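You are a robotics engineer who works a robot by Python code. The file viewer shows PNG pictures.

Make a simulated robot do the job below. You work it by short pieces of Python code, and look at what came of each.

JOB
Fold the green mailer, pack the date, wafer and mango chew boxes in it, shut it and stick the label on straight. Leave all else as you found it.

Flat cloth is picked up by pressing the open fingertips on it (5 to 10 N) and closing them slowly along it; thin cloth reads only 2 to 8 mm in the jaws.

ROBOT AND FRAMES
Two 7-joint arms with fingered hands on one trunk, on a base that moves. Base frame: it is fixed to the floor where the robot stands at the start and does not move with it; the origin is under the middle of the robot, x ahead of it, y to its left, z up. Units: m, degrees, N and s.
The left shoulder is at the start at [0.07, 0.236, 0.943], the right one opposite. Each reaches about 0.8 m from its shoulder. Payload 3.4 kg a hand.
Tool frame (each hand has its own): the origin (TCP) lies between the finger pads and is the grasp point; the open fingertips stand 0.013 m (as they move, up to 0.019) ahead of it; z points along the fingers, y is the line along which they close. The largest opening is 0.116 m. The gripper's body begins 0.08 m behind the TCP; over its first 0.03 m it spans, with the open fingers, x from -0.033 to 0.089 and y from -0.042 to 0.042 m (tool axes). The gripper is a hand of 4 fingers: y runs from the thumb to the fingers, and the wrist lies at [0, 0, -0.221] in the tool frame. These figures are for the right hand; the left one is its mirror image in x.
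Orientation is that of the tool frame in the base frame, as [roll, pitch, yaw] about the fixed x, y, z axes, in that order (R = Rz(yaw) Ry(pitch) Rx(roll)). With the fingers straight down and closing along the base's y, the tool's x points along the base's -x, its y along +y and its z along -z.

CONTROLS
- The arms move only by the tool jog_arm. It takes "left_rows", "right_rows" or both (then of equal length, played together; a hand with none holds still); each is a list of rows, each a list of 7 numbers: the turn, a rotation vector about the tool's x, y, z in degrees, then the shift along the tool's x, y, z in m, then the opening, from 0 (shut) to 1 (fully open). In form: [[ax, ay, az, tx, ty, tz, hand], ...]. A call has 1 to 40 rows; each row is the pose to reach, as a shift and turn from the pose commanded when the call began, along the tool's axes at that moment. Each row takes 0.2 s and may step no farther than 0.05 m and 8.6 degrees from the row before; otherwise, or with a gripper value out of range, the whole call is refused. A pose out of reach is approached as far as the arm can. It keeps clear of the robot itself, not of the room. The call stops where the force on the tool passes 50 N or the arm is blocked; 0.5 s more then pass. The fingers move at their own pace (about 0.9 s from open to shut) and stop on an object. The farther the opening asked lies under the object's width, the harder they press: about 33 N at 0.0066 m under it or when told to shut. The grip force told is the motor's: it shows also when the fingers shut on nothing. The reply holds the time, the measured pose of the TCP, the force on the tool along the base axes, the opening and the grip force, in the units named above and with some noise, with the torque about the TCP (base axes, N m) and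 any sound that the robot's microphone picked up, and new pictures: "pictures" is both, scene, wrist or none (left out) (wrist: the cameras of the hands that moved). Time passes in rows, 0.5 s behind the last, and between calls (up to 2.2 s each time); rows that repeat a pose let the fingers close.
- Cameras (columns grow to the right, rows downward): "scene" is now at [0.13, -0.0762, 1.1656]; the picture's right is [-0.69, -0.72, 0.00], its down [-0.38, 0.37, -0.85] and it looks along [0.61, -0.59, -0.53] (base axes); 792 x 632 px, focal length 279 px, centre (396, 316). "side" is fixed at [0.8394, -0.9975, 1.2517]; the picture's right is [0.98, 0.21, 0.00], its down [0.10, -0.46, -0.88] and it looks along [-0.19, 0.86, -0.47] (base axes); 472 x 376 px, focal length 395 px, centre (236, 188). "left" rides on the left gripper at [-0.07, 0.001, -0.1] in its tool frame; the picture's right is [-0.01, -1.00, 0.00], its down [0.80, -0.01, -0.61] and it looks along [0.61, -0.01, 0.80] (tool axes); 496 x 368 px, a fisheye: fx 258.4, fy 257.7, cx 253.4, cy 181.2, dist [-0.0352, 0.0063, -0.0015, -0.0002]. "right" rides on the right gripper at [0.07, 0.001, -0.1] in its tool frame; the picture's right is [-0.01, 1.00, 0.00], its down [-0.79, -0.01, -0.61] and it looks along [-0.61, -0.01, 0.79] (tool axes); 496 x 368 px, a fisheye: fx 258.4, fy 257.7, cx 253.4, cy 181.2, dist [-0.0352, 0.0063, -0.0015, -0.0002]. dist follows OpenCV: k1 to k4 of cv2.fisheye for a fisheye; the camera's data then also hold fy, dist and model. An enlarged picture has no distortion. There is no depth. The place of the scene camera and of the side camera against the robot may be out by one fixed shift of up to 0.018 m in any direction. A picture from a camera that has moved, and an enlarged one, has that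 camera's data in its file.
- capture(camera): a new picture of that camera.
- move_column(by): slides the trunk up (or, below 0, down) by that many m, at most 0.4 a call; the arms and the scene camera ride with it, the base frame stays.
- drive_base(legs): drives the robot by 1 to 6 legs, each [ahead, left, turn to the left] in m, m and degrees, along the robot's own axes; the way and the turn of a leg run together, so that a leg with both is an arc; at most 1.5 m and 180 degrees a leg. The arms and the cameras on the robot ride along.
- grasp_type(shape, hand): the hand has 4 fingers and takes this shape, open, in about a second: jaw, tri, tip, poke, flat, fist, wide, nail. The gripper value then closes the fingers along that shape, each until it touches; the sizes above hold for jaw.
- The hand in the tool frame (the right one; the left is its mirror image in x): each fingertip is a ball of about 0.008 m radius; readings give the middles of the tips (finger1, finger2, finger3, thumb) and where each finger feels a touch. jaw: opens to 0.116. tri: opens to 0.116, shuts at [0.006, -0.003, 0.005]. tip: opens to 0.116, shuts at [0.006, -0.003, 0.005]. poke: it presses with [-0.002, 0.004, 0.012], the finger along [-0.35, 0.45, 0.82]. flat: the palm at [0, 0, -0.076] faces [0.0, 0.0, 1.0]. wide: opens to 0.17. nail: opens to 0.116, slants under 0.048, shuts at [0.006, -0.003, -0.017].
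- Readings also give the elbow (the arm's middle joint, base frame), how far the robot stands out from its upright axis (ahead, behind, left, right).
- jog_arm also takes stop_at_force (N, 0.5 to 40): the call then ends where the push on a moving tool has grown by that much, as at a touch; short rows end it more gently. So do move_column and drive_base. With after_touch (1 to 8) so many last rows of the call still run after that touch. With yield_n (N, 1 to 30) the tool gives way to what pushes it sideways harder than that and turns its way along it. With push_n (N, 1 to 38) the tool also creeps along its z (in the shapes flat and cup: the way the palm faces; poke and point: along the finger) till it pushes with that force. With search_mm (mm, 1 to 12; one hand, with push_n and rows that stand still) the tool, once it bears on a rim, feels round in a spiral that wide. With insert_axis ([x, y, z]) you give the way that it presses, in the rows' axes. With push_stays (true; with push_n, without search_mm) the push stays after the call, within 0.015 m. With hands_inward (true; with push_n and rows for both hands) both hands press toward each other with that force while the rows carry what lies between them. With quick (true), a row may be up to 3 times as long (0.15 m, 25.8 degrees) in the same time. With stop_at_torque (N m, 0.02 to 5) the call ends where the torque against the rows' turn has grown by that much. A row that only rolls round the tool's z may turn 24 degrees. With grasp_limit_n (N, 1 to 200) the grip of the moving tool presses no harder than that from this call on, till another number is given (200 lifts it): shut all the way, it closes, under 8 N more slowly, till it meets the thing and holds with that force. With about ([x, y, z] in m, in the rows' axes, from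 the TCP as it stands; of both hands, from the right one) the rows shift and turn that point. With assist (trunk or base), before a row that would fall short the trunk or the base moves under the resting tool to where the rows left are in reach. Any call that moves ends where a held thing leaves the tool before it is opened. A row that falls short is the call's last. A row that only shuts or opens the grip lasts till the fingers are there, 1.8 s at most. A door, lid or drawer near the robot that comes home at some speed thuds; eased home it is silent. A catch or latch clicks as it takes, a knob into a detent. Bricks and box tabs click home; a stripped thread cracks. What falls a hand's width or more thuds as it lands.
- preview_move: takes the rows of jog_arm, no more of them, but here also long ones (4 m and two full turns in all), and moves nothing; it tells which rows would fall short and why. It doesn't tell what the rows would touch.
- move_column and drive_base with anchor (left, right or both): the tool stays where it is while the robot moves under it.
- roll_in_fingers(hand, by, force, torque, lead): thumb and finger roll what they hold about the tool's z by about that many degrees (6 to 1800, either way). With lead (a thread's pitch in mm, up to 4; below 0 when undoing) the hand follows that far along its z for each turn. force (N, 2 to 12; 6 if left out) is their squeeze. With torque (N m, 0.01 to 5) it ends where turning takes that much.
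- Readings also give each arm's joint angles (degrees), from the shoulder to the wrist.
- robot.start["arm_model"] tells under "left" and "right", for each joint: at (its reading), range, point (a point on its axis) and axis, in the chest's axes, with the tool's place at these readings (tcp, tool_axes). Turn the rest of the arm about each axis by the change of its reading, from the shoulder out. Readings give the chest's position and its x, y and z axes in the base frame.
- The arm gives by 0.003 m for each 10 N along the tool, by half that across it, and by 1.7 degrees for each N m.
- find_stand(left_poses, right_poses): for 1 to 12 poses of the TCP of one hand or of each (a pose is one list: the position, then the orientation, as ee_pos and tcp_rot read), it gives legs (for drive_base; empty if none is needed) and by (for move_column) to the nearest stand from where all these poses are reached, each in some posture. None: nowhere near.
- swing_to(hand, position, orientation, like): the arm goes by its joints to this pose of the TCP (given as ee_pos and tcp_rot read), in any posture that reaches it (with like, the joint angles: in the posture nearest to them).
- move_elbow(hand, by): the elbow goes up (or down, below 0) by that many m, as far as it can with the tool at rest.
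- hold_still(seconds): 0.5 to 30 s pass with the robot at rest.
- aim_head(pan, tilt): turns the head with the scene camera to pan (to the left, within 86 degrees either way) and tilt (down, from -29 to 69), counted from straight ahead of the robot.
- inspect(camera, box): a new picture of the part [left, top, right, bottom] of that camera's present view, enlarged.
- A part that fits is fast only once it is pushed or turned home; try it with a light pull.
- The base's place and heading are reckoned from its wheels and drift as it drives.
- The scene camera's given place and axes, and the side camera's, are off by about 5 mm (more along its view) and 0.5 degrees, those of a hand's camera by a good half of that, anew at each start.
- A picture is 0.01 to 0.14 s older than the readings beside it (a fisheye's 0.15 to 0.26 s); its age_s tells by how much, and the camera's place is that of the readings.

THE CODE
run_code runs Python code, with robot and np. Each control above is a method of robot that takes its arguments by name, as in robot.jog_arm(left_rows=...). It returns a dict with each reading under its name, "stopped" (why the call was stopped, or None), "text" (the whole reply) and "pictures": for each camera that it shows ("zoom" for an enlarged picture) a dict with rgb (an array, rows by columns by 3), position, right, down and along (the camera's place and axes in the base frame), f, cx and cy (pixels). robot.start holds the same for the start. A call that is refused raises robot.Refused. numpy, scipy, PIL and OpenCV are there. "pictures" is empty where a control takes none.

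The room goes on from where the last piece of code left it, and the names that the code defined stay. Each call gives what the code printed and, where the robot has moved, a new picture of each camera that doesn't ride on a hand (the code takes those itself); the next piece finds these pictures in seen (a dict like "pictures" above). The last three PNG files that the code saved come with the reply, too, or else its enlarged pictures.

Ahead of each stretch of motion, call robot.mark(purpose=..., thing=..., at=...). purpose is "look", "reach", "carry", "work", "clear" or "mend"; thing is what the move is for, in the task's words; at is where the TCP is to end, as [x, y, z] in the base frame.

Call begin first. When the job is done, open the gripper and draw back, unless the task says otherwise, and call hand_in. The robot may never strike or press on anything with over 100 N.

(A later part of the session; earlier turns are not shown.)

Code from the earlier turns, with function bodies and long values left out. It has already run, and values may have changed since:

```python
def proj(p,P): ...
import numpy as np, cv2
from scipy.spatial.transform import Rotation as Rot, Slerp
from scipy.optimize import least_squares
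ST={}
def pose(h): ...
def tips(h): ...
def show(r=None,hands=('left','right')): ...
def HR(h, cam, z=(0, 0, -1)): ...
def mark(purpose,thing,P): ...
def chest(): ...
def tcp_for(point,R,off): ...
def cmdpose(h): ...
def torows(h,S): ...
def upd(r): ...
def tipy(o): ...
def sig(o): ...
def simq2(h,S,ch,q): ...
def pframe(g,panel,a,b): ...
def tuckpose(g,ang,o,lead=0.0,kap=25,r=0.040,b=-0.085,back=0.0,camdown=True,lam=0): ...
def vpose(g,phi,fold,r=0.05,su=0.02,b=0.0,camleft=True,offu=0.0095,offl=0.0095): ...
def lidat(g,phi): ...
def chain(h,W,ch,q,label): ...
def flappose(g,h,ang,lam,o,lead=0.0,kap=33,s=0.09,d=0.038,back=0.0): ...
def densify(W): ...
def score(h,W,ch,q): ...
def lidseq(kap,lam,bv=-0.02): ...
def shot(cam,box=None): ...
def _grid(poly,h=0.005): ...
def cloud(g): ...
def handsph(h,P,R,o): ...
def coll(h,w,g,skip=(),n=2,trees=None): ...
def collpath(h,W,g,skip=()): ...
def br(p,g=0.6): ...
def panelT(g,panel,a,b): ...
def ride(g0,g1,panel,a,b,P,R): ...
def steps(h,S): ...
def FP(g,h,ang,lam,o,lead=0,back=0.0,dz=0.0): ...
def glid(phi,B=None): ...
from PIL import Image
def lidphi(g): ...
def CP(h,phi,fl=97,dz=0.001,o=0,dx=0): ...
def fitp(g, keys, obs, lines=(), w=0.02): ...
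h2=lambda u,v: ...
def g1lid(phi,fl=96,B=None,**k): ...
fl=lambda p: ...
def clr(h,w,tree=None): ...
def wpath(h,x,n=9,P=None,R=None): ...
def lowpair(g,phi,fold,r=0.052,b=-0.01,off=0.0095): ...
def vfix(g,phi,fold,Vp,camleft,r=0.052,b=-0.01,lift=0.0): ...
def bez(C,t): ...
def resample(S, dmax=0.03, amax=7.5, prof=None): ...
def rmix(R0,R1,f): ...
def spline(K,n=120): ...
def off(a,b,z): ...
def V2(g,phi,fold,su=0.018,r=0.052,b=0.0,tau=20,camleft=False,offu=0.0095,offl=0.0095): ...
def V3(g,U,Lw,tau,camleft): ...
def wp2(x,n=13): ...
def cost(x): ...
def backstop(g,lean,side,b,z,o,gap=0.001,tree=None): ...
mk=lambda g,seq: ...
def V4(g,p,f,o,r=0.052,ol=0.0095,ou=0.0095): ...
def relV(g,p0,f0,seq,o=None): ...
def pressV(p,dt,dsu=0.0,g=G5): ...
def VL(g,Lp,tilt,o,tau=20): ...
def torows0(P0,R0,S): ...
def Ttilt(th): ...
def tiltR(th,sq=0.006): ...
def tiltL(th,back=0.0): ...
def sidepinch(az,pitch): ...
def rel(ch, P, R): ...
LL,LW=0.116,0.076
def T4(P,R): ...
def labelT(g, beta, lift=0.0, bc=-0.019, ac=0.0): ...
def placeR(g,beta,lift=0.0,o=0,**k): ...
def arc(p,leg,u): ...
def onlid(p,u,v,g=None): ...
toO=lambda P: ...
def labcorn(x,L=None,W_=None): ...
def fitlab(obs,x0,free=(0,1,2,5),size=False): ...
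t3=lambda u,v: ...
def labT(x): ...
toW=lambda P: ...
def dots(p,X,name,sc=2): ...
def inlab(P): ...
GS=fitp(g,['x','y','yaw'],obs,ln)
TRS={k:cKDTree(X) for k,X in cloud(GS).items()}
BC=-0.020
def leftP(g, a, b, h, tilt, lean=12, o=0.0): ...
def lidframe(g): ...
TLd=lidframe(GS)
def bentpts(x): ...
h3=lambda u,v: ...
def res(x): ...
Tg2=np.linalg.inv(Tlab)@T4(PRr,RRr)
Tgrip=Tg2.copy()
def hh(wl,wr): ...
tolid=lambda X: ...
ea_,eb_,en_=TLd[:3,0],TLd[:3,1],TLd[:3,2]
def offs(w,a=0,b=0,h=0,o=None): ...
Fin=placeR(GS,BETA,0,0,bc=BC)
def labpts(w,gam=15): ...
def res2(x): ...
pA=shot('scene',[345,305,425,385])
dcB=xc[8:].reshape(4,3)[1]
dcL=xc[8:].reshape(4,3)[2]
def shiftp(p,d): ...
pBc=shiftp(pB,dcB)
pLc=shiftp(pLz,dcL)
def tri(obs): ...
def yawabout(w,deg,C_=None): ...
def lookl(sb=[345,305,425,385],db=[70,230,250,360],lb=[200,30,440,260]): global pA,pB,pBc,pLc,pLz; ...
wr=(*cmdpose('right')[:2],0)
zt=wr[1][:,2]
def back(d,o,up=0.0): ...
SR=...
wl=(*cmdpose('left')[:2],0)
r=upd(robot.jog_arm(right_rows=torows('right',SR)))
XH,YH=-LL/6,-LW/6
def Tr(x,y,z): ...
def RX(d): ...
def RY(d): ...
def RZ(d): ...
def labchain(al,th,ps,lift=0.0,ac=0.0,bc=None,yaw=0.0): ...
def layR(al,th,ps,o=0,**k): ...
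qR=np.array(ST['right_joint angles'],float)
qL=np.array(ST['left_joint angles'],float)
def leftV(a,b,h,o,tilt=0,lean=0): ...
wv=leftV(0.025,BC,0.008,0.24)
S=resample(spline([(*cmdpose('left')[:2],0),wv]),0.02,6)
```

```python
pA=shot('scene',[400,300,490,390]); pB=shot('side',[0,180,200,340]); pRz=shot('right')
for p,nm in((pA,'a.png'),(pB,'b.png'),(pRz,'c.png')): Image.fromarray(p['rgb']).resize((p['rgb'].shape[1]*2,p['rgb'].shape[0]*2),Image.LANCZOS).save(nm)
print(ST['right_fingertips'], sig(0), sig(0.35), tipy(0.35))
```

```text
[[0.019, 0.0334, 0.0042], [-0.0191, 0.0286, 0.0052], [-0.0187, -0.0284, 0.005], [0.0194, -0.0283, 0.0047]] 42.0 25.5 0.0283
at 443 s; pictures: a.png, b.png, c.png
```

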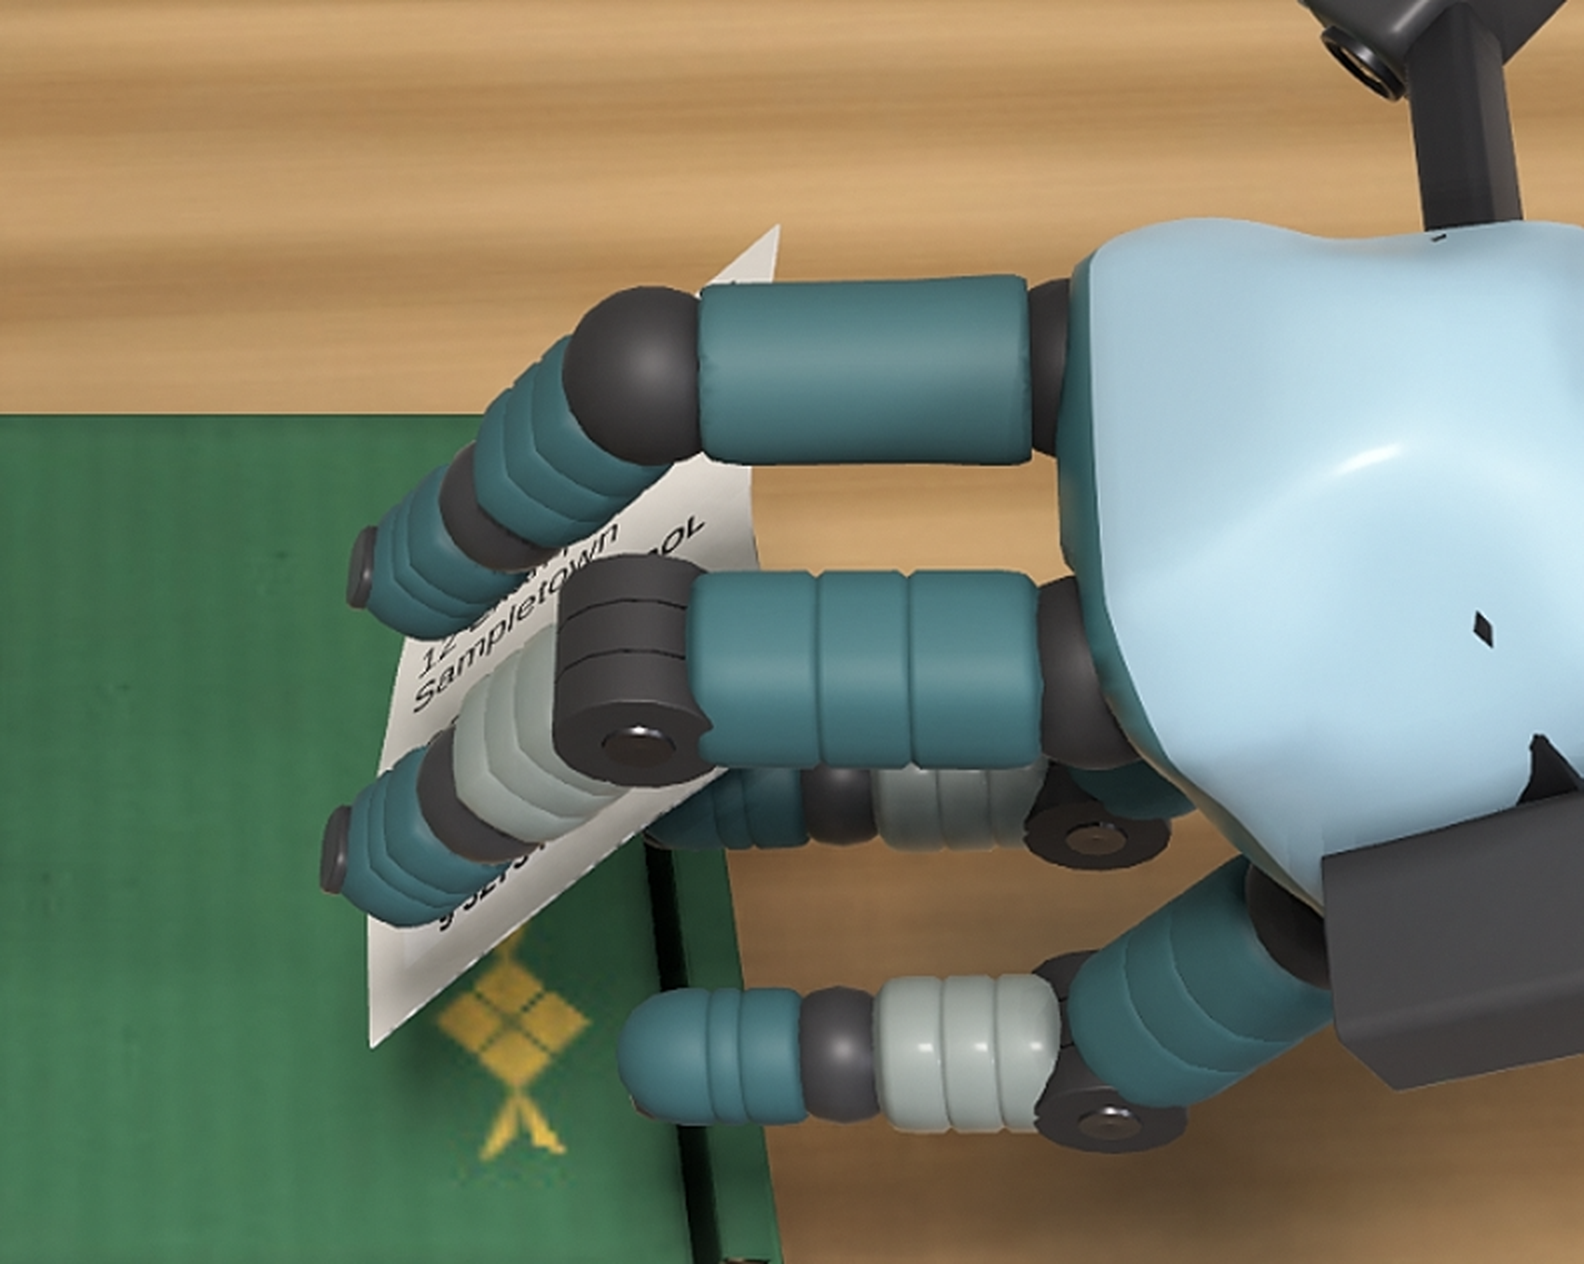

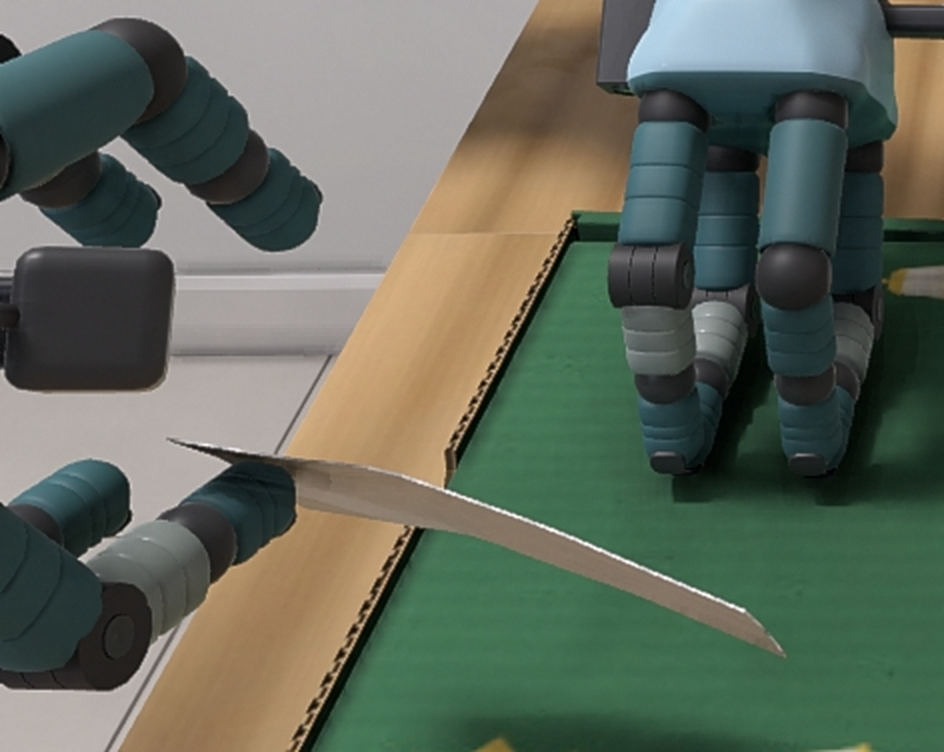

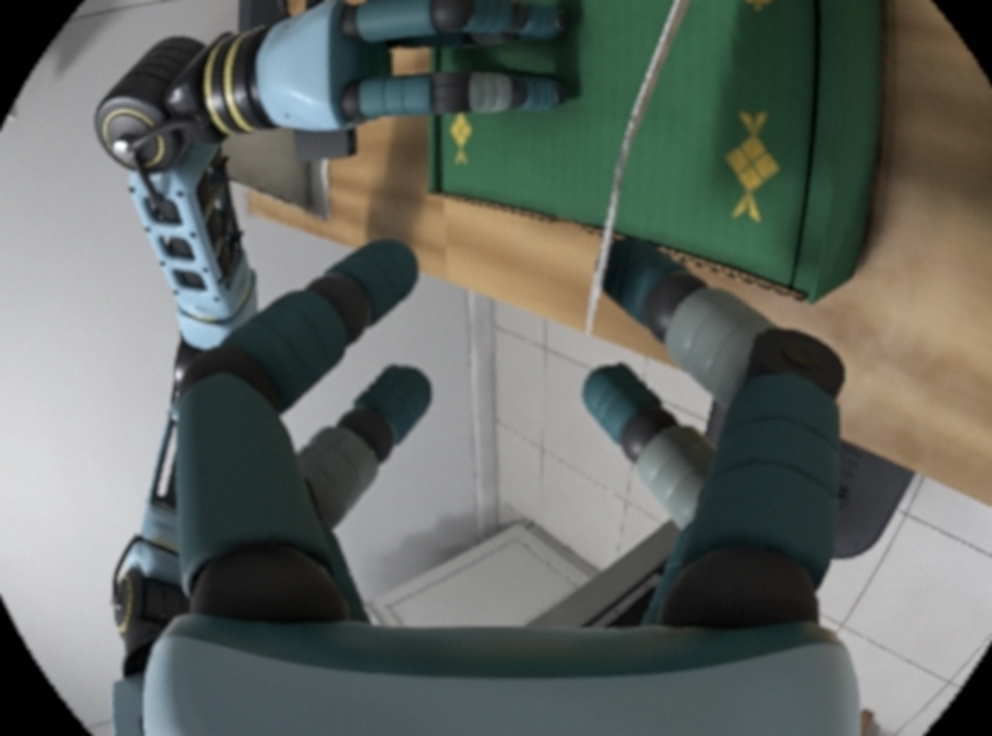

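```python
for th,ps in ((30,45),(33,44),(35,42),(35,45)):
    w=layR(0,th,ps); w2=layR(0,th,ps,0.14)
    print(th,ps,coll('right',w,GS,trees=TRS,n=2),coll('right',w2,GS,trees=TRS,n=1))
    for ti in (10,20,30):
        for a in (0.020,0.027):
            wl=leftP(GS,a,BC+0.004,0.008,ti); print('    ',ti,a,hh(wl,w),hh(wl,w2))
for ti in (10,20,30):
    wl=leftP(GS,0.025,BC+0.004,0.008,ti); S=resample(spline([(*cmdpose('left')[:2],0),wl]),0.02,6); print(ti,simq2('left',S,chest(),qL)[-1][0].round(0))
am=ST['arm_model']; print([j['range'] for j in am['left']['joints']] if 'joints' in am['left'] else am['left'].keys())
```

```text
30 45 [(0.004, 'lid', 'tip'), (0.013, 'F', 'tip')] [(-0.001, 'lid', 'tip')]
     10 0.02 (-0.002, 'prox', 'prox') (-0.005, 'prox', 'prox')
     10 0.027 (0.004, 'prox', 'prox') (0.002, 'prox', 'prox')
     20 0.02 (-0.003, 'prox', 'prox') (-0.004, 'prox', 'prox')
     20 0.027 (0.004, 'prox', 'prox') (0.003, 'prox', 'prox')
     30 0.02 (-0.001, 'knuckle', 'prox') (-0.003, 'prox', 'knuckle')
     30 0.027 (0.005, 'knuckle', 'prox') (0.004, 'prox', 'knuckle')
33 44 [(0.005, 'lid', 'tip'), (0.017, 'F', 'tip')] [(0.0, 'lid', 'tip')]
     10 0.02 (-0.006, 'prox', 'prox') (-0.008, 'prox', 'prox')
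     10 0.027 (0.0, 'prox', 'prox') (-0.001, 'prox', 'prox')
     20 0.02 (-0.007, 'prox', 'prox') (-0.007, 'prox', 'prox')
     20 0.027 (-0.0, 'prox', 'prox') (-0.001, 'prox', 'prox')
     30 0.02 (-0.004, 'knuckle', 'prox') (-0.007, 'prox', 'knuckle')
     30 0.027 (0.002, 'knuckle', 'prox') (-0.0, 'prox', 'knuckle')
35 42 [(0.004, 'lid', 'knuckle'), (0.017, 'F', 'knuckle')] [(0.001, 'lid', 'tip')]
     10 0.02 (-0.009, 'prox', 'prox') (-0.009, 'prox', 'prox')
     10 0.027 (-0.003, 'prox', 'prox') (-0.003, 'prox', 'prox')
     20 0.02 (-0.008, 'prox', 'prox') (-0.009, 'prox', 'knuckle')
     20 0.027 (-0.002, 'prox', 'prox') (-0.003, 'prox', 'prox')
     30 0.02 (-0.006, 'knuckle', 'knuckle') (-0.008, 'prox', 'knuckle')
     30 0.027 (0.0, 'knuckle', 'knuckle') (-0.002, 'prox', 'knuckle')
35 45 [(0.006, 'lid', 'tip'), (0.019, 'F', 'tip')] [(0.001, 'lid', 'tip')]
     10 0.02 (-0.008, 'prox', 'prox') (-0.011, 'prox', 'prox')
     10 0.027 (-0.002, 'prox', 'prox') (-0.004, 'prox', 'prox')
     20 0.02 (-0.01, 'prox', 'prox') (-0.01, 'prox', 'prox')
     20 0.027 (-0.003, 'prox', 'prox') (-0.004, 'prox', 'prox')
     30 0.02 (-0.007, 'knuckle', 'prox') (-0.009, 'prox', 'knuckle')
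     30 0.027 (-0.001, 'knuckle', 'prox') (-0.003, 'prox', 'knuckle')
10 [  65.   10.  -64.   69. -116.   91.  -39.]
20 [  60.   15.  -59.   74. -112.   85.  -42.]
30 [  56.   19.  -54.   76. -107.   79.  -47.]
dict_keys(['at', 'range', 'point', 'axis', 'slides', 'tcp', 'tool_axes'])
at 443 s; pictures: none, as the robot has not moved
```

```python
for th,ps in ((26,50),(28,47),(30,45),(33,44)):
    w=layR(0,th,ps); w2=layR(0,th,ps,0.14)
    print(th,ps,coll('right',w,GS,trees=TRS,n=2),coll('right',w2,GS,trees=TRS,n=1))
    for ti in (25,32,38):
        print('    ',ti,[(a,b,hh(leftP(GS,a,b,0.008,ti),w2)[0]) for a in (0.018,0.026) for b in (-0.008,0.0,0.006)])
print(coll('left',leftP(GS,0.024,0.0,0.008,38),GS,trees=TRS,skip=[('lid','tip'),('lid','link')]))
print(am['left']['range'])
```

```text
26 50 [(0.002, 'lid', 'tip'), (0.009, 'F', 'tip')] [(-0.002, 'lid', 'tip')]
     25 [(0.018, -0.008, -0.0), (0.018, 0.0, 0.001), (0.018, 0.006, 0.001), (0.026, -0.008, 0.008), (0.026, 0.0, 0.008), (0.026, 0.006, 0.009)]
     32 [(0.018, -0.008, 0.001), (0.018, 0.0, 0.0), (0.018, 0.006, 0.001), (0.026, -0.008, 0.008), (0.026, 0.0, 0.008), (0.026, 0.006, 0.009)]
     38 [(0.018, -0.008, -0.0), (0.018, 0.0, 0.001), (0.018, 0.006, 0.004), (0.026, -0.008, 0.008), (0.026, 0.0, 0.009), (0.026, 0.006, 0.011)]
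28 47 [(0.003, 'lid', 'tip'), (0.011, 'F', 'tip')] [(-0.002, 'lid', 'tip')]
     25 [(0.018, -0.008, -0.003), (0.018, 0.0, -0.001), (0.018, 0.006, -0.001), (0.026, -0.008, 0.005), (0.026, 0.0, 0.006), (0.026, 0.006, 0.006)]
     32 [(0.018, -0.008, -0.002), (0.018, 0.0, -0.002), (0.018, 0.006, 0.0), (0.026, -0.008, 0.005), (0.026, 0.0, 0.006), (0.026, 0.006, 0.007)]
     38 [(0.018, -0.008, -0.003), (0.018, 0.0, 0.0), (0.018, 0.006, 0.004), (0.026, -0.008, 0.005), (0.026, 0.0, 0.007), (0.026, 0.006, 0.01)]
30 45 [(0.004, 'lid', 'tip'), (0.013, 'F', 'tip')] [(-0.001, 'lid', 'tip')]
     25 [(0.018, -0.008, -0.005), (0.018, 0.0, -0.004), (0.018, 0.006, -0.003), (0.026, -0.008, 0.003), (0.026, 0.0, 0.004), (0.026, 0.006, 0.004)]
     32 [(0.018, -0.008, -0.005), (0.018, 0.0, -0.003), (0.018, 0.006, -0.001), (0.026, -0.008, 0.003), (0.026, 0.0, 0.004), (0.026, 0.006, 0.006)]
     38 [(0.018, -0.008, -0.005), (0.018, 0.0, -0.001), (0.018, 0.006, 0.003), (0.026, -0.008, 0.003), (0.026, 0.0, 0.006), (0.026, 0.006, 0.009)]
33 44 [(0.005, 'lid', 'tip'), (0.017, 'F', 'tip')] [(0.0, 'lid', 'tip')]
     25 [(0.018, -0.008, -0.008), (0.018, 0.0, -0.007), (0.018, 0.006, -0.006), (0.026, -0.008, -0.001), (0.026, 0.0, -0.0), (0.026, 0.006, 0.001)]
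     32 [(0.018, -0.008, -0.009), (0.018, 0.0, -0.006), (0.018, 0.006, -0.003), (0.026, -0.008, -0.001), (0.026, 0.0, 0.001), (0.026, 0.006, 0.003)]
     38 [(0.018, -0.008, -0.008), (0.018, 0.0, -0.003), (0.018, 0.006, 0.002), (0.026, -0.008, -0.0), (0.026, 0.0, 0.003), (0.026, 0.006, 0.007)]
[(0.005, 'lid', 'knuckle'), (0.028, 'B', 'knuckle')]
[[-66.0, 170.0], [-23.0, 147.0], [-147.0, 147.0], [2.0, 144.0], [-164.0, 164.0], [-115.0, 115.0], [-172.0, 172.0]]
at 443 s; pictures: none, as the robot has not moved
```

```python
def chainpt(Tw,ps,th,th2,u,v,lw=0):
    # Tw: frame of the stuck plate (as label frame)
    p=np.array([u,v,0,1.0])
    if u<=XH and v<=YH: return (Tw@p)[:3]
    T1=Tw@Tr(0,YH,0)@RX(ps)@Tr(0,-YH,0)
    if u>XH: T1=T1@Tr(XH,0,0)@RY(-th)@Tr(-XH,0,0)
    if u>-XH: T1=T1@Tr(-XH,0,0)@RY(-th2)@Tr(XH,0,0)
    return (T1@p)[:3]
pBc=shiftp(pB,dcB)
pLz2=shot('left',[300,60,496,290]); pLc2=shiftp(pLz2,dcL)
Image.fromarray(pLz2['rgb']).resize((992,992),Image.LANCZOS).save('a.png')
ob=[(pA,(-LL/2,LW/2),h2(372,1049)),(pA,(LL/2,-LW/2),h2(779,224)),(pBc,(-LL/2,-LW/2),h2(167,437)),(pBc,(LL/2,-LW/2),h2(744,609)),(pBc,(LL/2,LW/2),h2(787,658)),(pLc,(LL/2,LW/2),h2(613,329)),(pLc,(-LL/2,-LW/2),h2(889,845))]
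def fitchain(ob,Tw0,pri=(0,-18,-3),sg=(6,20,4)):
    x0=np.r_[np.zeros(6),pri]
    def Tof(x): return Tw0@T4(x[:3],Rot.from_rotvec(np.radians(x[3:6])).as_matrix())
    def f(x):
        r=[]
        for p,(u,v),uv in ob:
            X=chainpt(Tof(x),*x[6:9],u,v); r+=list((proj(p,X)[0]-np.array(uv))*np.linalg.norm(X-p['position'])/p['f']*1000/0.5)
        return np.r_[r,(x[6:9]-np.array(pri))/np.array(sg)]
    s=least_squares(f,x0,x_scale=[.001]*3+[1]*6); print(s.x.round(4),s.fun.round(1)); return Tof(s.x),s.x[6:9]
PRr,RRr=pose('right')[:2]
Tw,ang=fitchain(ob,T4(PRr,RRr)@np.linalg.inv(Tgrip))
Tg3=np.linalg.inv(Tw)@T4(PRr,RRr); print(Tg3.round(4))
print('finger1 in label frame',(Tg3@np.r_[ST['right_fingertips'][0],1])[:3].round(4),' before',(Tg2@np.array([0.019,0.004,0.0035,1]))[:3].round(4))
for u,v in [(-LL/2,-LW/2),(-LL/2,LW/2),(LL/2,LW/2),(LL/2,-LW/2)]:
    X=chainpt(Tw,*ang,u,v); print(tolid(X).round(4),(2*proj(pLc2,X)).round(0))
```

```text
[ -0.0012   0.0083  -0.0293 -11.4957   2.3485   5.6971  -2.2011 -17.1383  -2.9792] [ 0.1 -0.  -1.3 -0.6  1.7  3.4 -0.3  1.2  0.8  0.5  0.9  1.1  0.7  2.7 -0.4  0.   0. ]
[[ 0.9681  0.0722  0.2399 -0.0707]
 [-0.2494  0.1876  0.95   -0.0233]
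 [ 0.0236 -0.9796  0.1997  0.0212]
 [ 0.      0.      0.      1.    ]]
finger1 in label frame [-0.0489 -0.0178 -0.0102]  before [-0.049  -0.0162 -0.0039]
[[-0.069  -0.1165  0.114 ]] [[507. 675.]]
[[-0.0763 -0.07    0.0544]] [[212. 662.]]
[[ 0.034  -0.0868  0.0282]] [[276. 240.]]
[[ 0.0413 -0.1326  0.0884]] [[687. 211.]]
at 443 s; pictures: a.png
```

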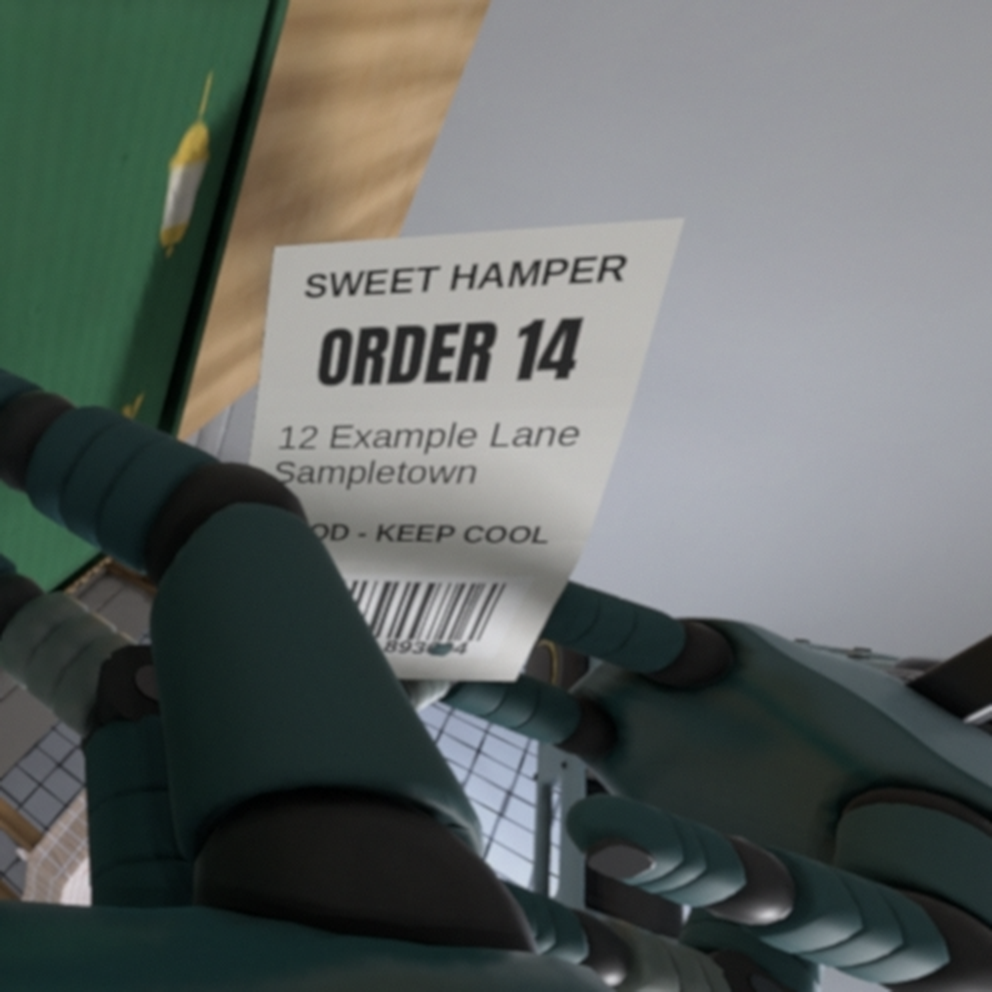

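```python
Tgrip=Tg3.copy(); OO=0.35; OC=0.39
def labcloud(Tw,ps,th,th2):
    return np.array([chainpt(Tw,ps,th,th2,u,v) for u in np.linspace(-LL/2,LL/2,13) for v in np.linspace(-LW/2,LW/2,9)])
def Twof(w): return T4(w[0],w[1])@np.linalg.inv(Tgrip)
for al,th,ps in ((45,0,0),(36,9,9),(27,17,18),(18,23,27),(9,28,36),(0,30,45),(0,33,45),(0,30,48)):
    w=layR(al,th,ps,OC); S=resample(spline([(*cmdpose('right')[:2],0),layR(45,0,0,OC,lift=0.03),w]),0.02,6)
    print(al,th,ps,coll('right',w,GS,trees=TRS,n=2),[hh(leftP(GS,a,b,0.008,ti),w) for a,b,ti in((0.028,0.004,38),(0.028,0.004,30))],simq2('right',S,chest(),qR)[-1][0].round(0))
Land=layR(45,0,0,OO); Hv=offs(Land,0.0,0.014,0.040)
PL0,RL0=cmdpose('left')[:2]; P0,R0=cmdpose('right')[:2]
WaitL=leftP(GS,0.028,0.075,0.045,38)
dl=spline([(PL0,RL0,0),offs((PL0,RL0,0),0.001,0.004,0.012),leftP(GS,0.014,0.04,0.036,40),WaitL])
dr=spline([(P0,R0,OO),rmix((P0,R0,OO),Hv,0.5) if False else ((P0+Hv[0])/2+en_*0.004,R0@Rot.from_rotvec(0.5*Rot.from_matrix(R0.T@Hv[1]).as_rotvec()).as_matrix(),OO),Hv])
n=8
tl=np.clip(np.array([0.14,0.32,0.52,0.70,0.85,0.95,1,1]),0,1); tr=np.array([0.04,0.14,0.30,0.48,0.66,0.82,0.94,1])
SL=[dl[int(round(t*119))] for t in tl]; SR=[dr[int(round(t*119))] for t in tr]
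for wl,wr in zip(SL,SR):
    X=labcloud(Twof(wr),*ang); nl,Cl,rl=handsph('left',*wl); d=(np.linalg.norm(Cl[:,None]-X[None],axis=2)-rl[:,None]).min()
    print(tolid(X[-1]).round(4),tolid(X)[:,2].min().round(3),'L-lab',round(d,3),hh(wl,wr),coll('right',wr,GS,trees=TRS,n=1),coll('left',wl,GS,trees=TRS,n=1))
```

```text
45 0 0 [(0.014, 'F', 'tip'), (0.02, 'lid', 'tip')] [(0.043, 'prox', 'tip'), (0.039, 'block', 'tip')] [  44.   48.  -64.  118. -105.   37.  -34.]
36 9 9 [(0.017, 'F', 'tip'), (0.022, 'lid', 'tip')] [(0.033, 'prox', 'tip'), (0.034, 'prox', 'tip')] [  44.   47.  -63.  117. -107.   40.  -23.]
27 17 18 [(0.019, 'F', 'tip'), (0.022, 'lid', 'tip')] [(0.025, 'prox', 'tip'), (0.026, 'prox', 'tip')] [  46.   45.  -62.  114. -102.   44.  -19.]
18 23 27 [(0.018, 'lid', 'tip'), (0.019, 'F', 'tip')] [(0.019, 'prox', 'tip'), (0.018, 'prox', 'link')] [ 47.  44. -62. 110. -93.  48. -22.]
9 28 36 [(0.013, 'lid', 'tip'), (0.018, 'F', 'tip')] [(0.012, 'knuckle', 'link'), (0.011, 'prox', 'link')] [ 48.  42. -61. 103. -84.  53. -28.]
0 30 45 [(0.006, 'lid', 'tip'), (0.013, 'F', 'tip')] [(0.01, 'knuckle', 'link'), (0.01, 'prox', 'link')] [ 49.  40. -60.  97. -78.  58. -35.]
0 33 45 [(0.007, 'lid', 'tip'), (0.016, 'F', 'tip')] [(0.006, 'knuckle', 'link'), (0.006, 'prox', 'link')] [ 50.  39. -60.  95. -76.  60. -35.]
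0 30 48 [(0.006, 'lid', 'tip'), (0.013, 'F', 'tip')] [(0.01, 'knuckle', 'link'), (0.009, 'prox', 'link')] [ 51.  39. -61.  97. -79.  60. -34.]
[[ 0.0349 -0.0826  0.0284]] 0.028 L-lab 0.062 (0.084, 'knuckle', 'tip') [(0.078, 'F', 'tip')] [(0.004, 'lid', 'tip')]
[[ 0.0369 -0.0724  0.0289]] 0.029 L-lab 0.058 (0.077, 'knuckle', 'tip') [(0.077, 'F', 'tip')] [(0.014, 'lid', 'tip')]
[[ 0.0402 -0.0563  0.0294]] 0.029 L-lab 0.055 (0.071, 'knuckle', 'tip') [(0.075, 'F', 'tip')] [(0.025, 'lid', 'tip')]
[[ 0.0438 -0.0387  0.0291]] 0.029 L-lab 0.053 (0.069, 'knuckle', 'tip') [(0.071, 'F', 'tip')] [(0.031, 'lid', 'tip')]
[[ 0.0474 -0.0204  0.0275]] 0.027 L-lab 0.049 (0.066, 'knuckle', 'tip') [(0.067, 'F', 'tip')] [(0.035, 'lid', 'tip')]
[[ 0.0505 -0.0048  0.0252]] 0.025 L-lab 0.044 (0.062, 'knuckle', 'tip') [(0.062, 'F', 'tip')] [(0.036, 'lid', 'tip')]
[[0.0528 0.0067 0.0232]] 0.023 L-lab 0.039 (0.058, 'knuckle', 'tip') [(0.058, 'F', 'tip')] [(0.037, 'lid', 'tip')]
[[0.0539 0.0125 0.0222]] 0.022 L-lab 0.034 (0.055, 'knuckle', 'tip') [(0.056, 'F', 'tip')] [(0.037, 'lid', 'tip')]
at 443 s; pictures: none, as the robot has not moved
```

```python
mark('mend','label',SR[-1][0])
r=upd(robot.jog_arm(left_rows=torows('left',SL),right_rows=torows('right',SR))); show(r)
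print(ST['right_fingertips'])
lookl(sb=[345,300,430,385],db=[40,200,250,370],lb=[250,20,480,260])
PRr,RRr=pose('right')[:2]
for u,v in [(-LL/2,-LW/2),(-LL/2,LW/2),(LL/2,LW/2),(LL/2,-LW/2)]:
    X=chainpt(Twof((PRr,RRr)),*ang,u,v); print(tolid(X).round(4),(2*proj(pA,X)).round(0),(2*proj(pBc,X)).round(0),(2*proj(pLc,X)).round(0))
```

```text
t 445.9 stopped: None
L P [ 0.5252 -0.6926  0.9539] z [ 0.02 -0.62 -0.79] y [ 0.02  0.79 -0.62] F [0.8 0.2 0.1] op 0.0002 g 27.5 q [52, 33, -44, 83, -94, 82, -57] elb [ 0.25 -0.42  1.07]
R P [ 0.4226 -0.761   0.9929] z [ 0.27  0.81 -0.52] y [ 0.09 -0.56 -0.82] F [-0.8 -0.   0.4] op 0.0398 g 0.0 q [48, 46, -62, 121, -108, 42, -25] elb [ 0.21 -1.2   1.07]
   | right_touch: [[0.0207, 0.022, 0.006], -, -, -]
   | left joints allow a turn about the tool's z of: [110.0, -230.0]
   | right joints allow a turn about the tool's z of: [230.0, -150.0]
[[0.019, 0.0289, 0.0053], [-0.0191, 0.0286, 0.0052], [-0.0187, -0.0284, 0.005], [0.0194, -0.0283, 0.0047]]
[[-0.0583 -0.0235  0.0925]] [[831. 814.]] [[234. 155.]] [[306. 858.]]
[[-0.0582  0.0288  0.0373]] [[ 433. 1061.]] [[337. 208.]] [[ 79. 830.]]
[[0.0536 0.0101 0.0203]] [[622. 484.]] [[709. 295.]] [[121. 479.]]
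[[ 0.0535 -0.0415  0.0761]] [[968. 232.]] [[665. 250.]] [[426. 497.]]
at 446 s; pictures: scene, side, a.png, b.png, c.png
```

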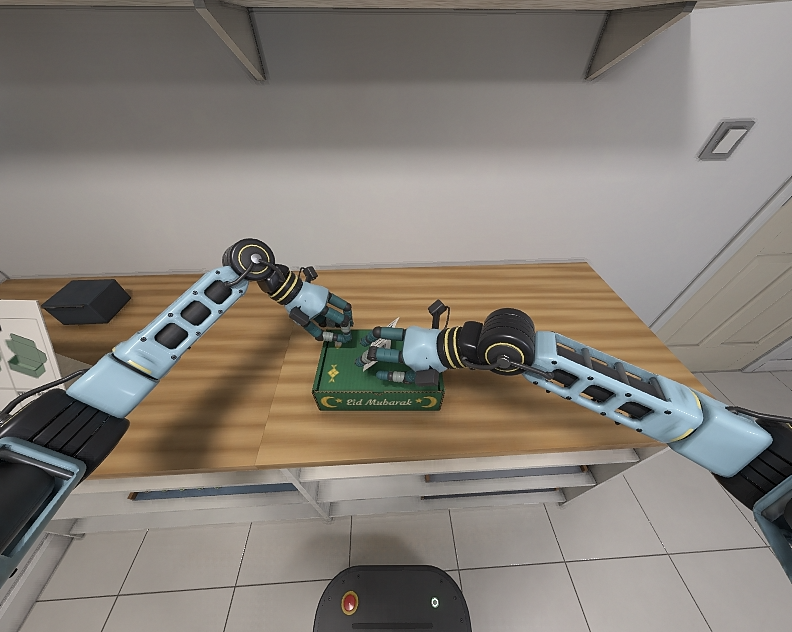

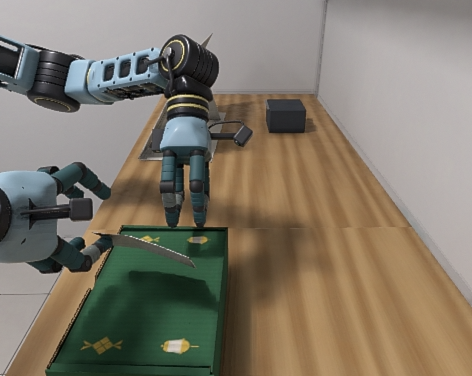

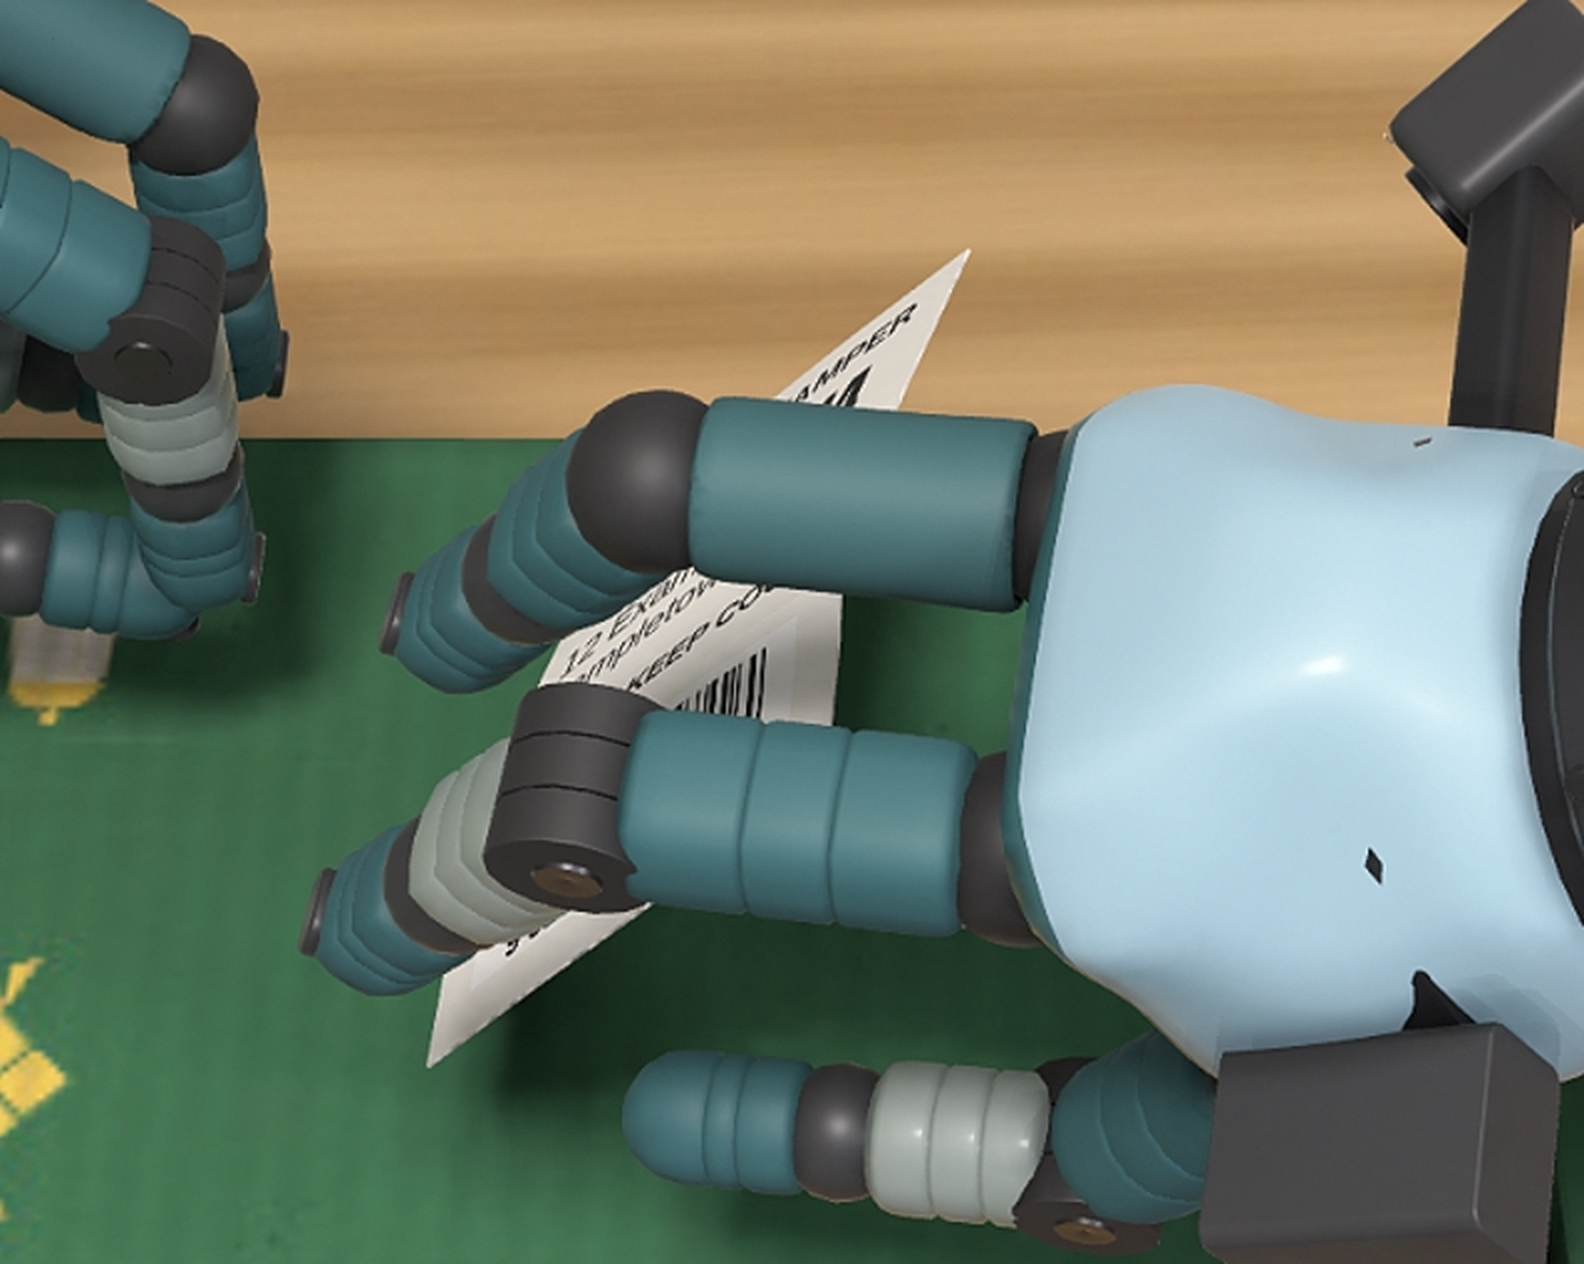

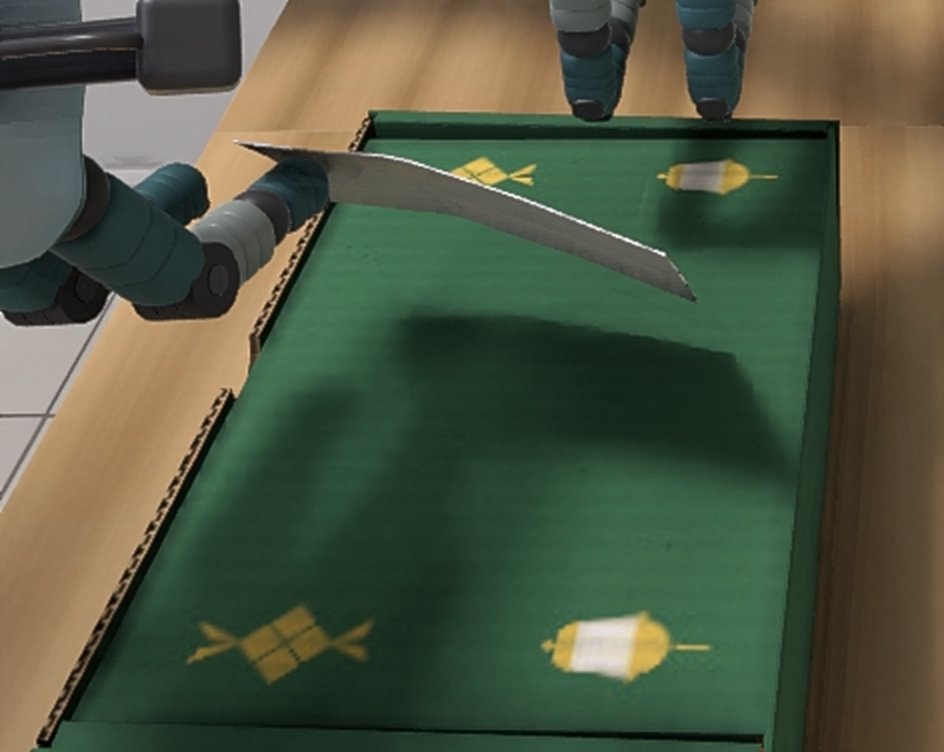

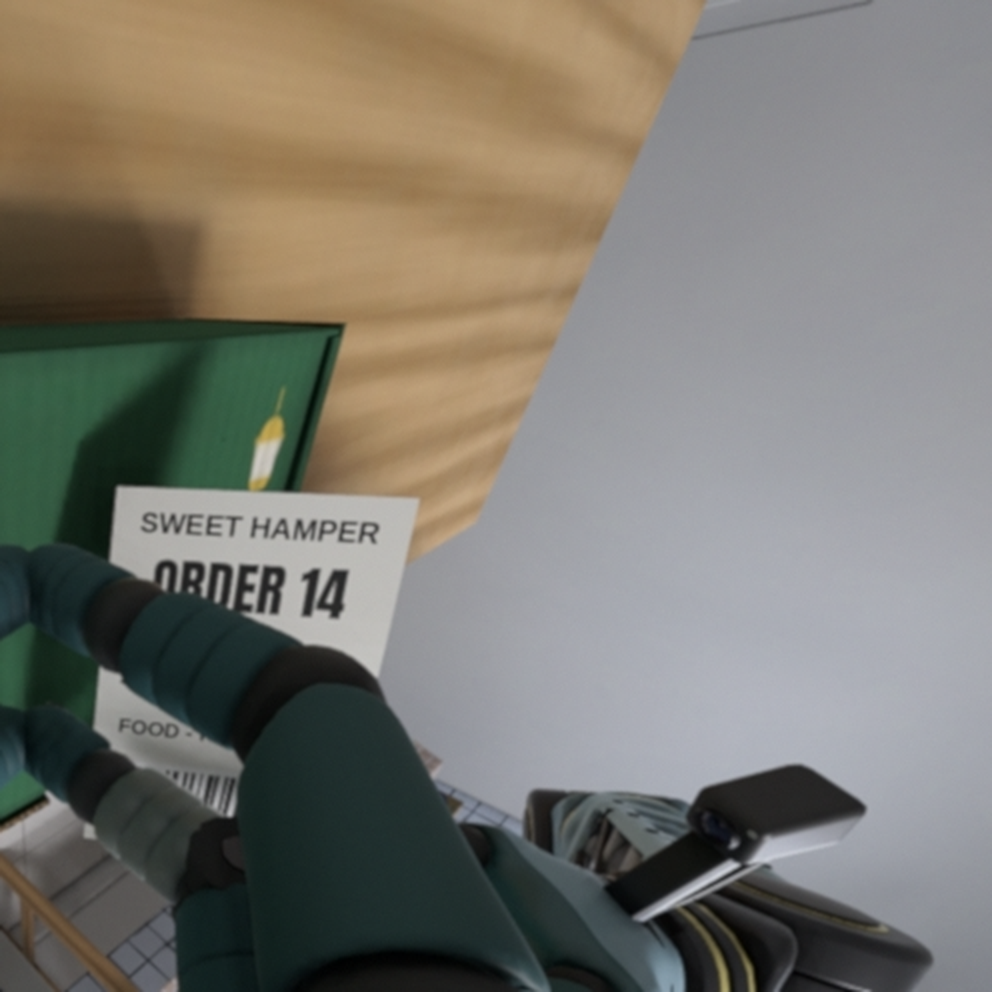

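```python
print('scene lm',onlid(pA,*h2(48,725))[1].round(4),onlid(pA,*h2(280,438))[1].round(4))
print('side lm',[onlid(pBc,*h2(*uv))[1].round(4) for uv in((290,644),(541,646),(657,176),(484,174))])
print('left lm',onlid(pLc,*h2(283,388))[1].round(4), 'side string top',onlid(pBc,*h2(711,647))[1].round(4))
ob=[(pA,0,(-LL/2,LW/2),h2(428,1068)),(pA,0,(LL/2,-LW/2),h2(969,249)),(pBc,1,(-LL/2,-LW/2),h2(234,142)),(pBc,1,(LL/2,-LW/2),h2(664,253)),(pBc,1,(LL/2,LW/2),h2(697,301)),(pLc,2,(LL/2,LW/2),h2(117,486)),(pLc,2,(LL/2,-LW/2),h2(419,498)),(pLc,2,(-LL/2,LW/2),h2(84,837))]
def fitchain2(ob,Tw0,pri=(0,-18,-3),sg=(6,20,4),edges=(),csg=(0.0005,0.001,0.002)):
    x0=np.r_[np.zeros(6),pri,np.zeros(9)]
    def Tof(x): return Tw0@T4(x[:3],Rot.from_rotvec(np.radians(x[3:6])).as_matrix())
    def f(x):
        r=[]; dc=x[9:].reshape(3,3)
        for p,ci,(u,v),uv in ob:
            X=chainpt(Tof(x),*x[6:9],u,v); r+=list((proj(p,X-dc[ci])[0]-np.array(uv))*np.linalg.norm(X-p['position'])/p['f']*1000/0.4)
        for p,ci,e0,e1,uv in edges:
            X=np.array([chainpt(Tof(x),*x[6:9],*e0),chainpt(Tof(x),*x[6:9],*e1)]); U=proj(p,X-dc[ci]); d=U[1]-U[0]; d=d/np.linalg.norm(d); w_=np.array(uv)-U[0]
            r.append((d[0]*w_[1]-d[1]*w_[0])*np.linalg.norm(X[0]-p['position'])/p['f']*1000/0.4)
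        return np.r_[r,(x[6:9]-np.array(pri))/np.array(sg),(dc/np.array(csg)[:,None]).ravel()]
    s=least_squares(f,x0,x_scale=[.001]*3+[1]*6+[.001]*9); print(s.x.round(4),s.fun.round(1)); 
    cov=np.linalg.inv(s.jac.T@s.jac); print('sd',np.sqrt(np.diag(cov))[:9].round(4)); return Tof(s.x),s.x[6:9]
ed=[(pA,0,(-LL/2,-LW/2),(XH,-LW/2),h2(834,715)),(pA,0,(-LL/2,-LW/2),(XH,-LW/2),h2(841,610)),(pBc,1,(-LL/2,-LW/2),(XH,-LW/2),h2(340,151)),(pA,0,(-LL/2,LW/2),(XH,LW/2),h2(444,978)),(pA,0,(-LL/2,LW/2),(-LL/2,YH+1e-4),h2(600,942))]
Tw,ang=fitchain2(ob,Twof((PRr,RRr)),edges=ed)
Tg4=np.linalg.inv(Tw)@T4(PRr,RRr); print(Tg4.round(4))
print('finger1 in label frame',(Tg4@np.r_[ST['right_fingertips'][0],1])[:3].round(4),'touch',(Tg4@np.array([0.0207,0.022,0.006,1]))[:3].round(4))
print(Rot.from_matrix((np.linalg.inv(TLd)@Tw)[:3,:3]).as_euler('xyz',degrees=True))
```

```text
scene lm [0.0233 0.0957] [0.0799 0.0668]
side lm [array([-0.0364, -0.0963]), array([ 0.0249, -0.096 ]), array([0.0233, 0.0972]), array([-0.0362,  0.0985])]
left lm [ 0.0635 -0.096 ] side string top [ 0.0659 -0.0956]
[ -0.0012   0.0003  -0.0007   2.3649   4.2774   1.3998  -5.9648 -13.8233  -4.5251   0.       0.0002   0.0001  -0.0001  -0.001   -0.0005  -0.0003   0.0009  -0.0001] [ 0.1 -0.1  0.  -0.8 -0.5  0.1 -0.8 -0.5  1.2  0.9  0.2  0.3 -0.5 -0.7  0.3  0.6  0.1  0.1  0.1  0.8 -1.  -1.   0.2 -0.4  0.1  0.4  0.3 -0.1 -1.  -0.5 -0.1  0.4 -0.1]
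sd [0.0006 0.0007 0.0012 1.2207 0.8424 0.1773 1.4314 2.4181 3.8722]
[[ 0.9569  0.1494  0.249  -0.0715]
 [-0.2703  0.1445  0.9519 -0.0211]
 [ 0.1062 -0.9782  0.1787  0.0176]
 [ 0.      0.      0.      1.    ]]
finger1 in label frame [-0.0476 -0.017  -0.0077] touch [-0.0469 -0.0178 -0.0007]
[-42.7602   4.1679  -2.22  ]
at 446 s; pictures: none, as the robot has not moved
```

```python
Tgrip=Tg4.copy()
P0,R0=cmdpose('right')[:2]; PL0,RL0=cmdpose('left')[:2]
Land=layR(45,0,0,OO)
KR=[(P0,R0,OO),offs(Land,0,0.016,0.022),offs(Land,0,0.0085,0.009),layR(43,2,2,OO),layR(34,10,11,OO),layR(24,18,21,OO),layR(15,24,30,OO),layR(8,27,37,OO)]
SR=resample(spline(KR),0.009,5)
SR=SR+[SR[-1]]
PreL=leftP(GS,0.028,0.018,0.024,38)
dl=spline([(PL0,RL0,0),leftP(GS,0.028,0.048,0.036,38),PreL]); n=len(SR)
tl=np.clip((np.arange(1,n+1)-3)/(n-4),0,1); tl=tl*tl*(3-2*tl); SL=[dl[int(round(t*119))] for t in tl]
for wl,wr in zip(SL,SR):
    T=Twof(wr); H=(T@np.array([XH,YH,0,1]))[:3]
    print('H',tolid(H).round(4),'free tail',tolid(chainpt(T,*ang,LL/2,LW/2)).round(3),hh(wl,wr),coll('right',wr,GS,trees=TRS,n=1))
print(robot.preview_move(left_rows=torows('left',SL),right_rows=torows('right',SR))['text'][:200])
```

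```text
H [[-0.0197 -0.0028  0.0684]] free tail [[0.053 0.012 0.014]] (0.055, 'knuckle', 'tip') [(0.046, 'F', 'tip')]
H [[-0.0193 -0.0015  0.061 ]] free tail [[0.055 0.014 0.008]] (0.056, 'knuckle', 'tip') [(0.037, 'F', 'tip')]
H [[-0.0194 -0.0039  0.0527]] free tail [[ 0.055  0.011 -0.   ]] (0.058, 'knuckle', 'tip') [(0.028, 'F', 'tip')]
H [[-0.0193 -0.0091  0.0454]] free tail [[ 0.055  0.006 -0.007]] (0.06, 'knuckle', 'tip') [(0.02, 'F', 'tip')]
H [[-0.0195 -0.0156  0.0383]] free tail [[ 0.054 -0.001 -0.015]] (0.061, 'knuckle', 'tip') [(0.014, 'F', 'tip')]
H [[-0.0192 -0.0214  0.0321]] free tail [[ 0.052 -0.01  -0.026]] (0.055, 'link', 'tip') [(0.012, 'F', 'tip')]
H [[-0.0193 -0.0239  0.0288]] free tail [[ 0.048 -0.015 -0.034]] (0.046, 'knuckle', 'tip') [(0.013, 'F', 'tip')]
H [[-0.0193 -0.0264  0.0246]] free tail [[ 0.043 -0.019 -0.044]] (0.038, 'knuckle', 'tip') [(0.014, 'F', 'tip')]
H [[-0.0193 -0.0289  0.0196]] free tail [[ 0.037 -0.022 -0.054]] (0.031, 'knuckle', 'link') [(0.015, 'F', 'tip')]
H [[-0.0194 -0.0307  0.0142]] free tail [[ 0.03  -0.023 -0.063]] (0.025, 'knuckle', 'link') [(0.015, 'F', 'tip')]
H [[-0.0193 -0.0322  0.0074]] free tail [[ 0.024 -0.021 -0.073]] (0.022, 'knuckle', 'link') [(0.011, 'lid', 'tip')]
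H [[-0.0193 -0.0322  0.0074]] free tail [[ 0.024 -0.021 -0.073]] (0.022, 'knuckle', 'link') [(0.011, 'lid', 'tip')]
every row is in reach
left fingertips at the last pose, as now bent (base frame): [[0.705, -0.598, 0.927], [0.669, -0.607, 0.925], [0.67, -0.614, 0.931], [0.707, -0.604, 0.933]]
right fingertips at th
at 446 s; pictures: scene, side
```

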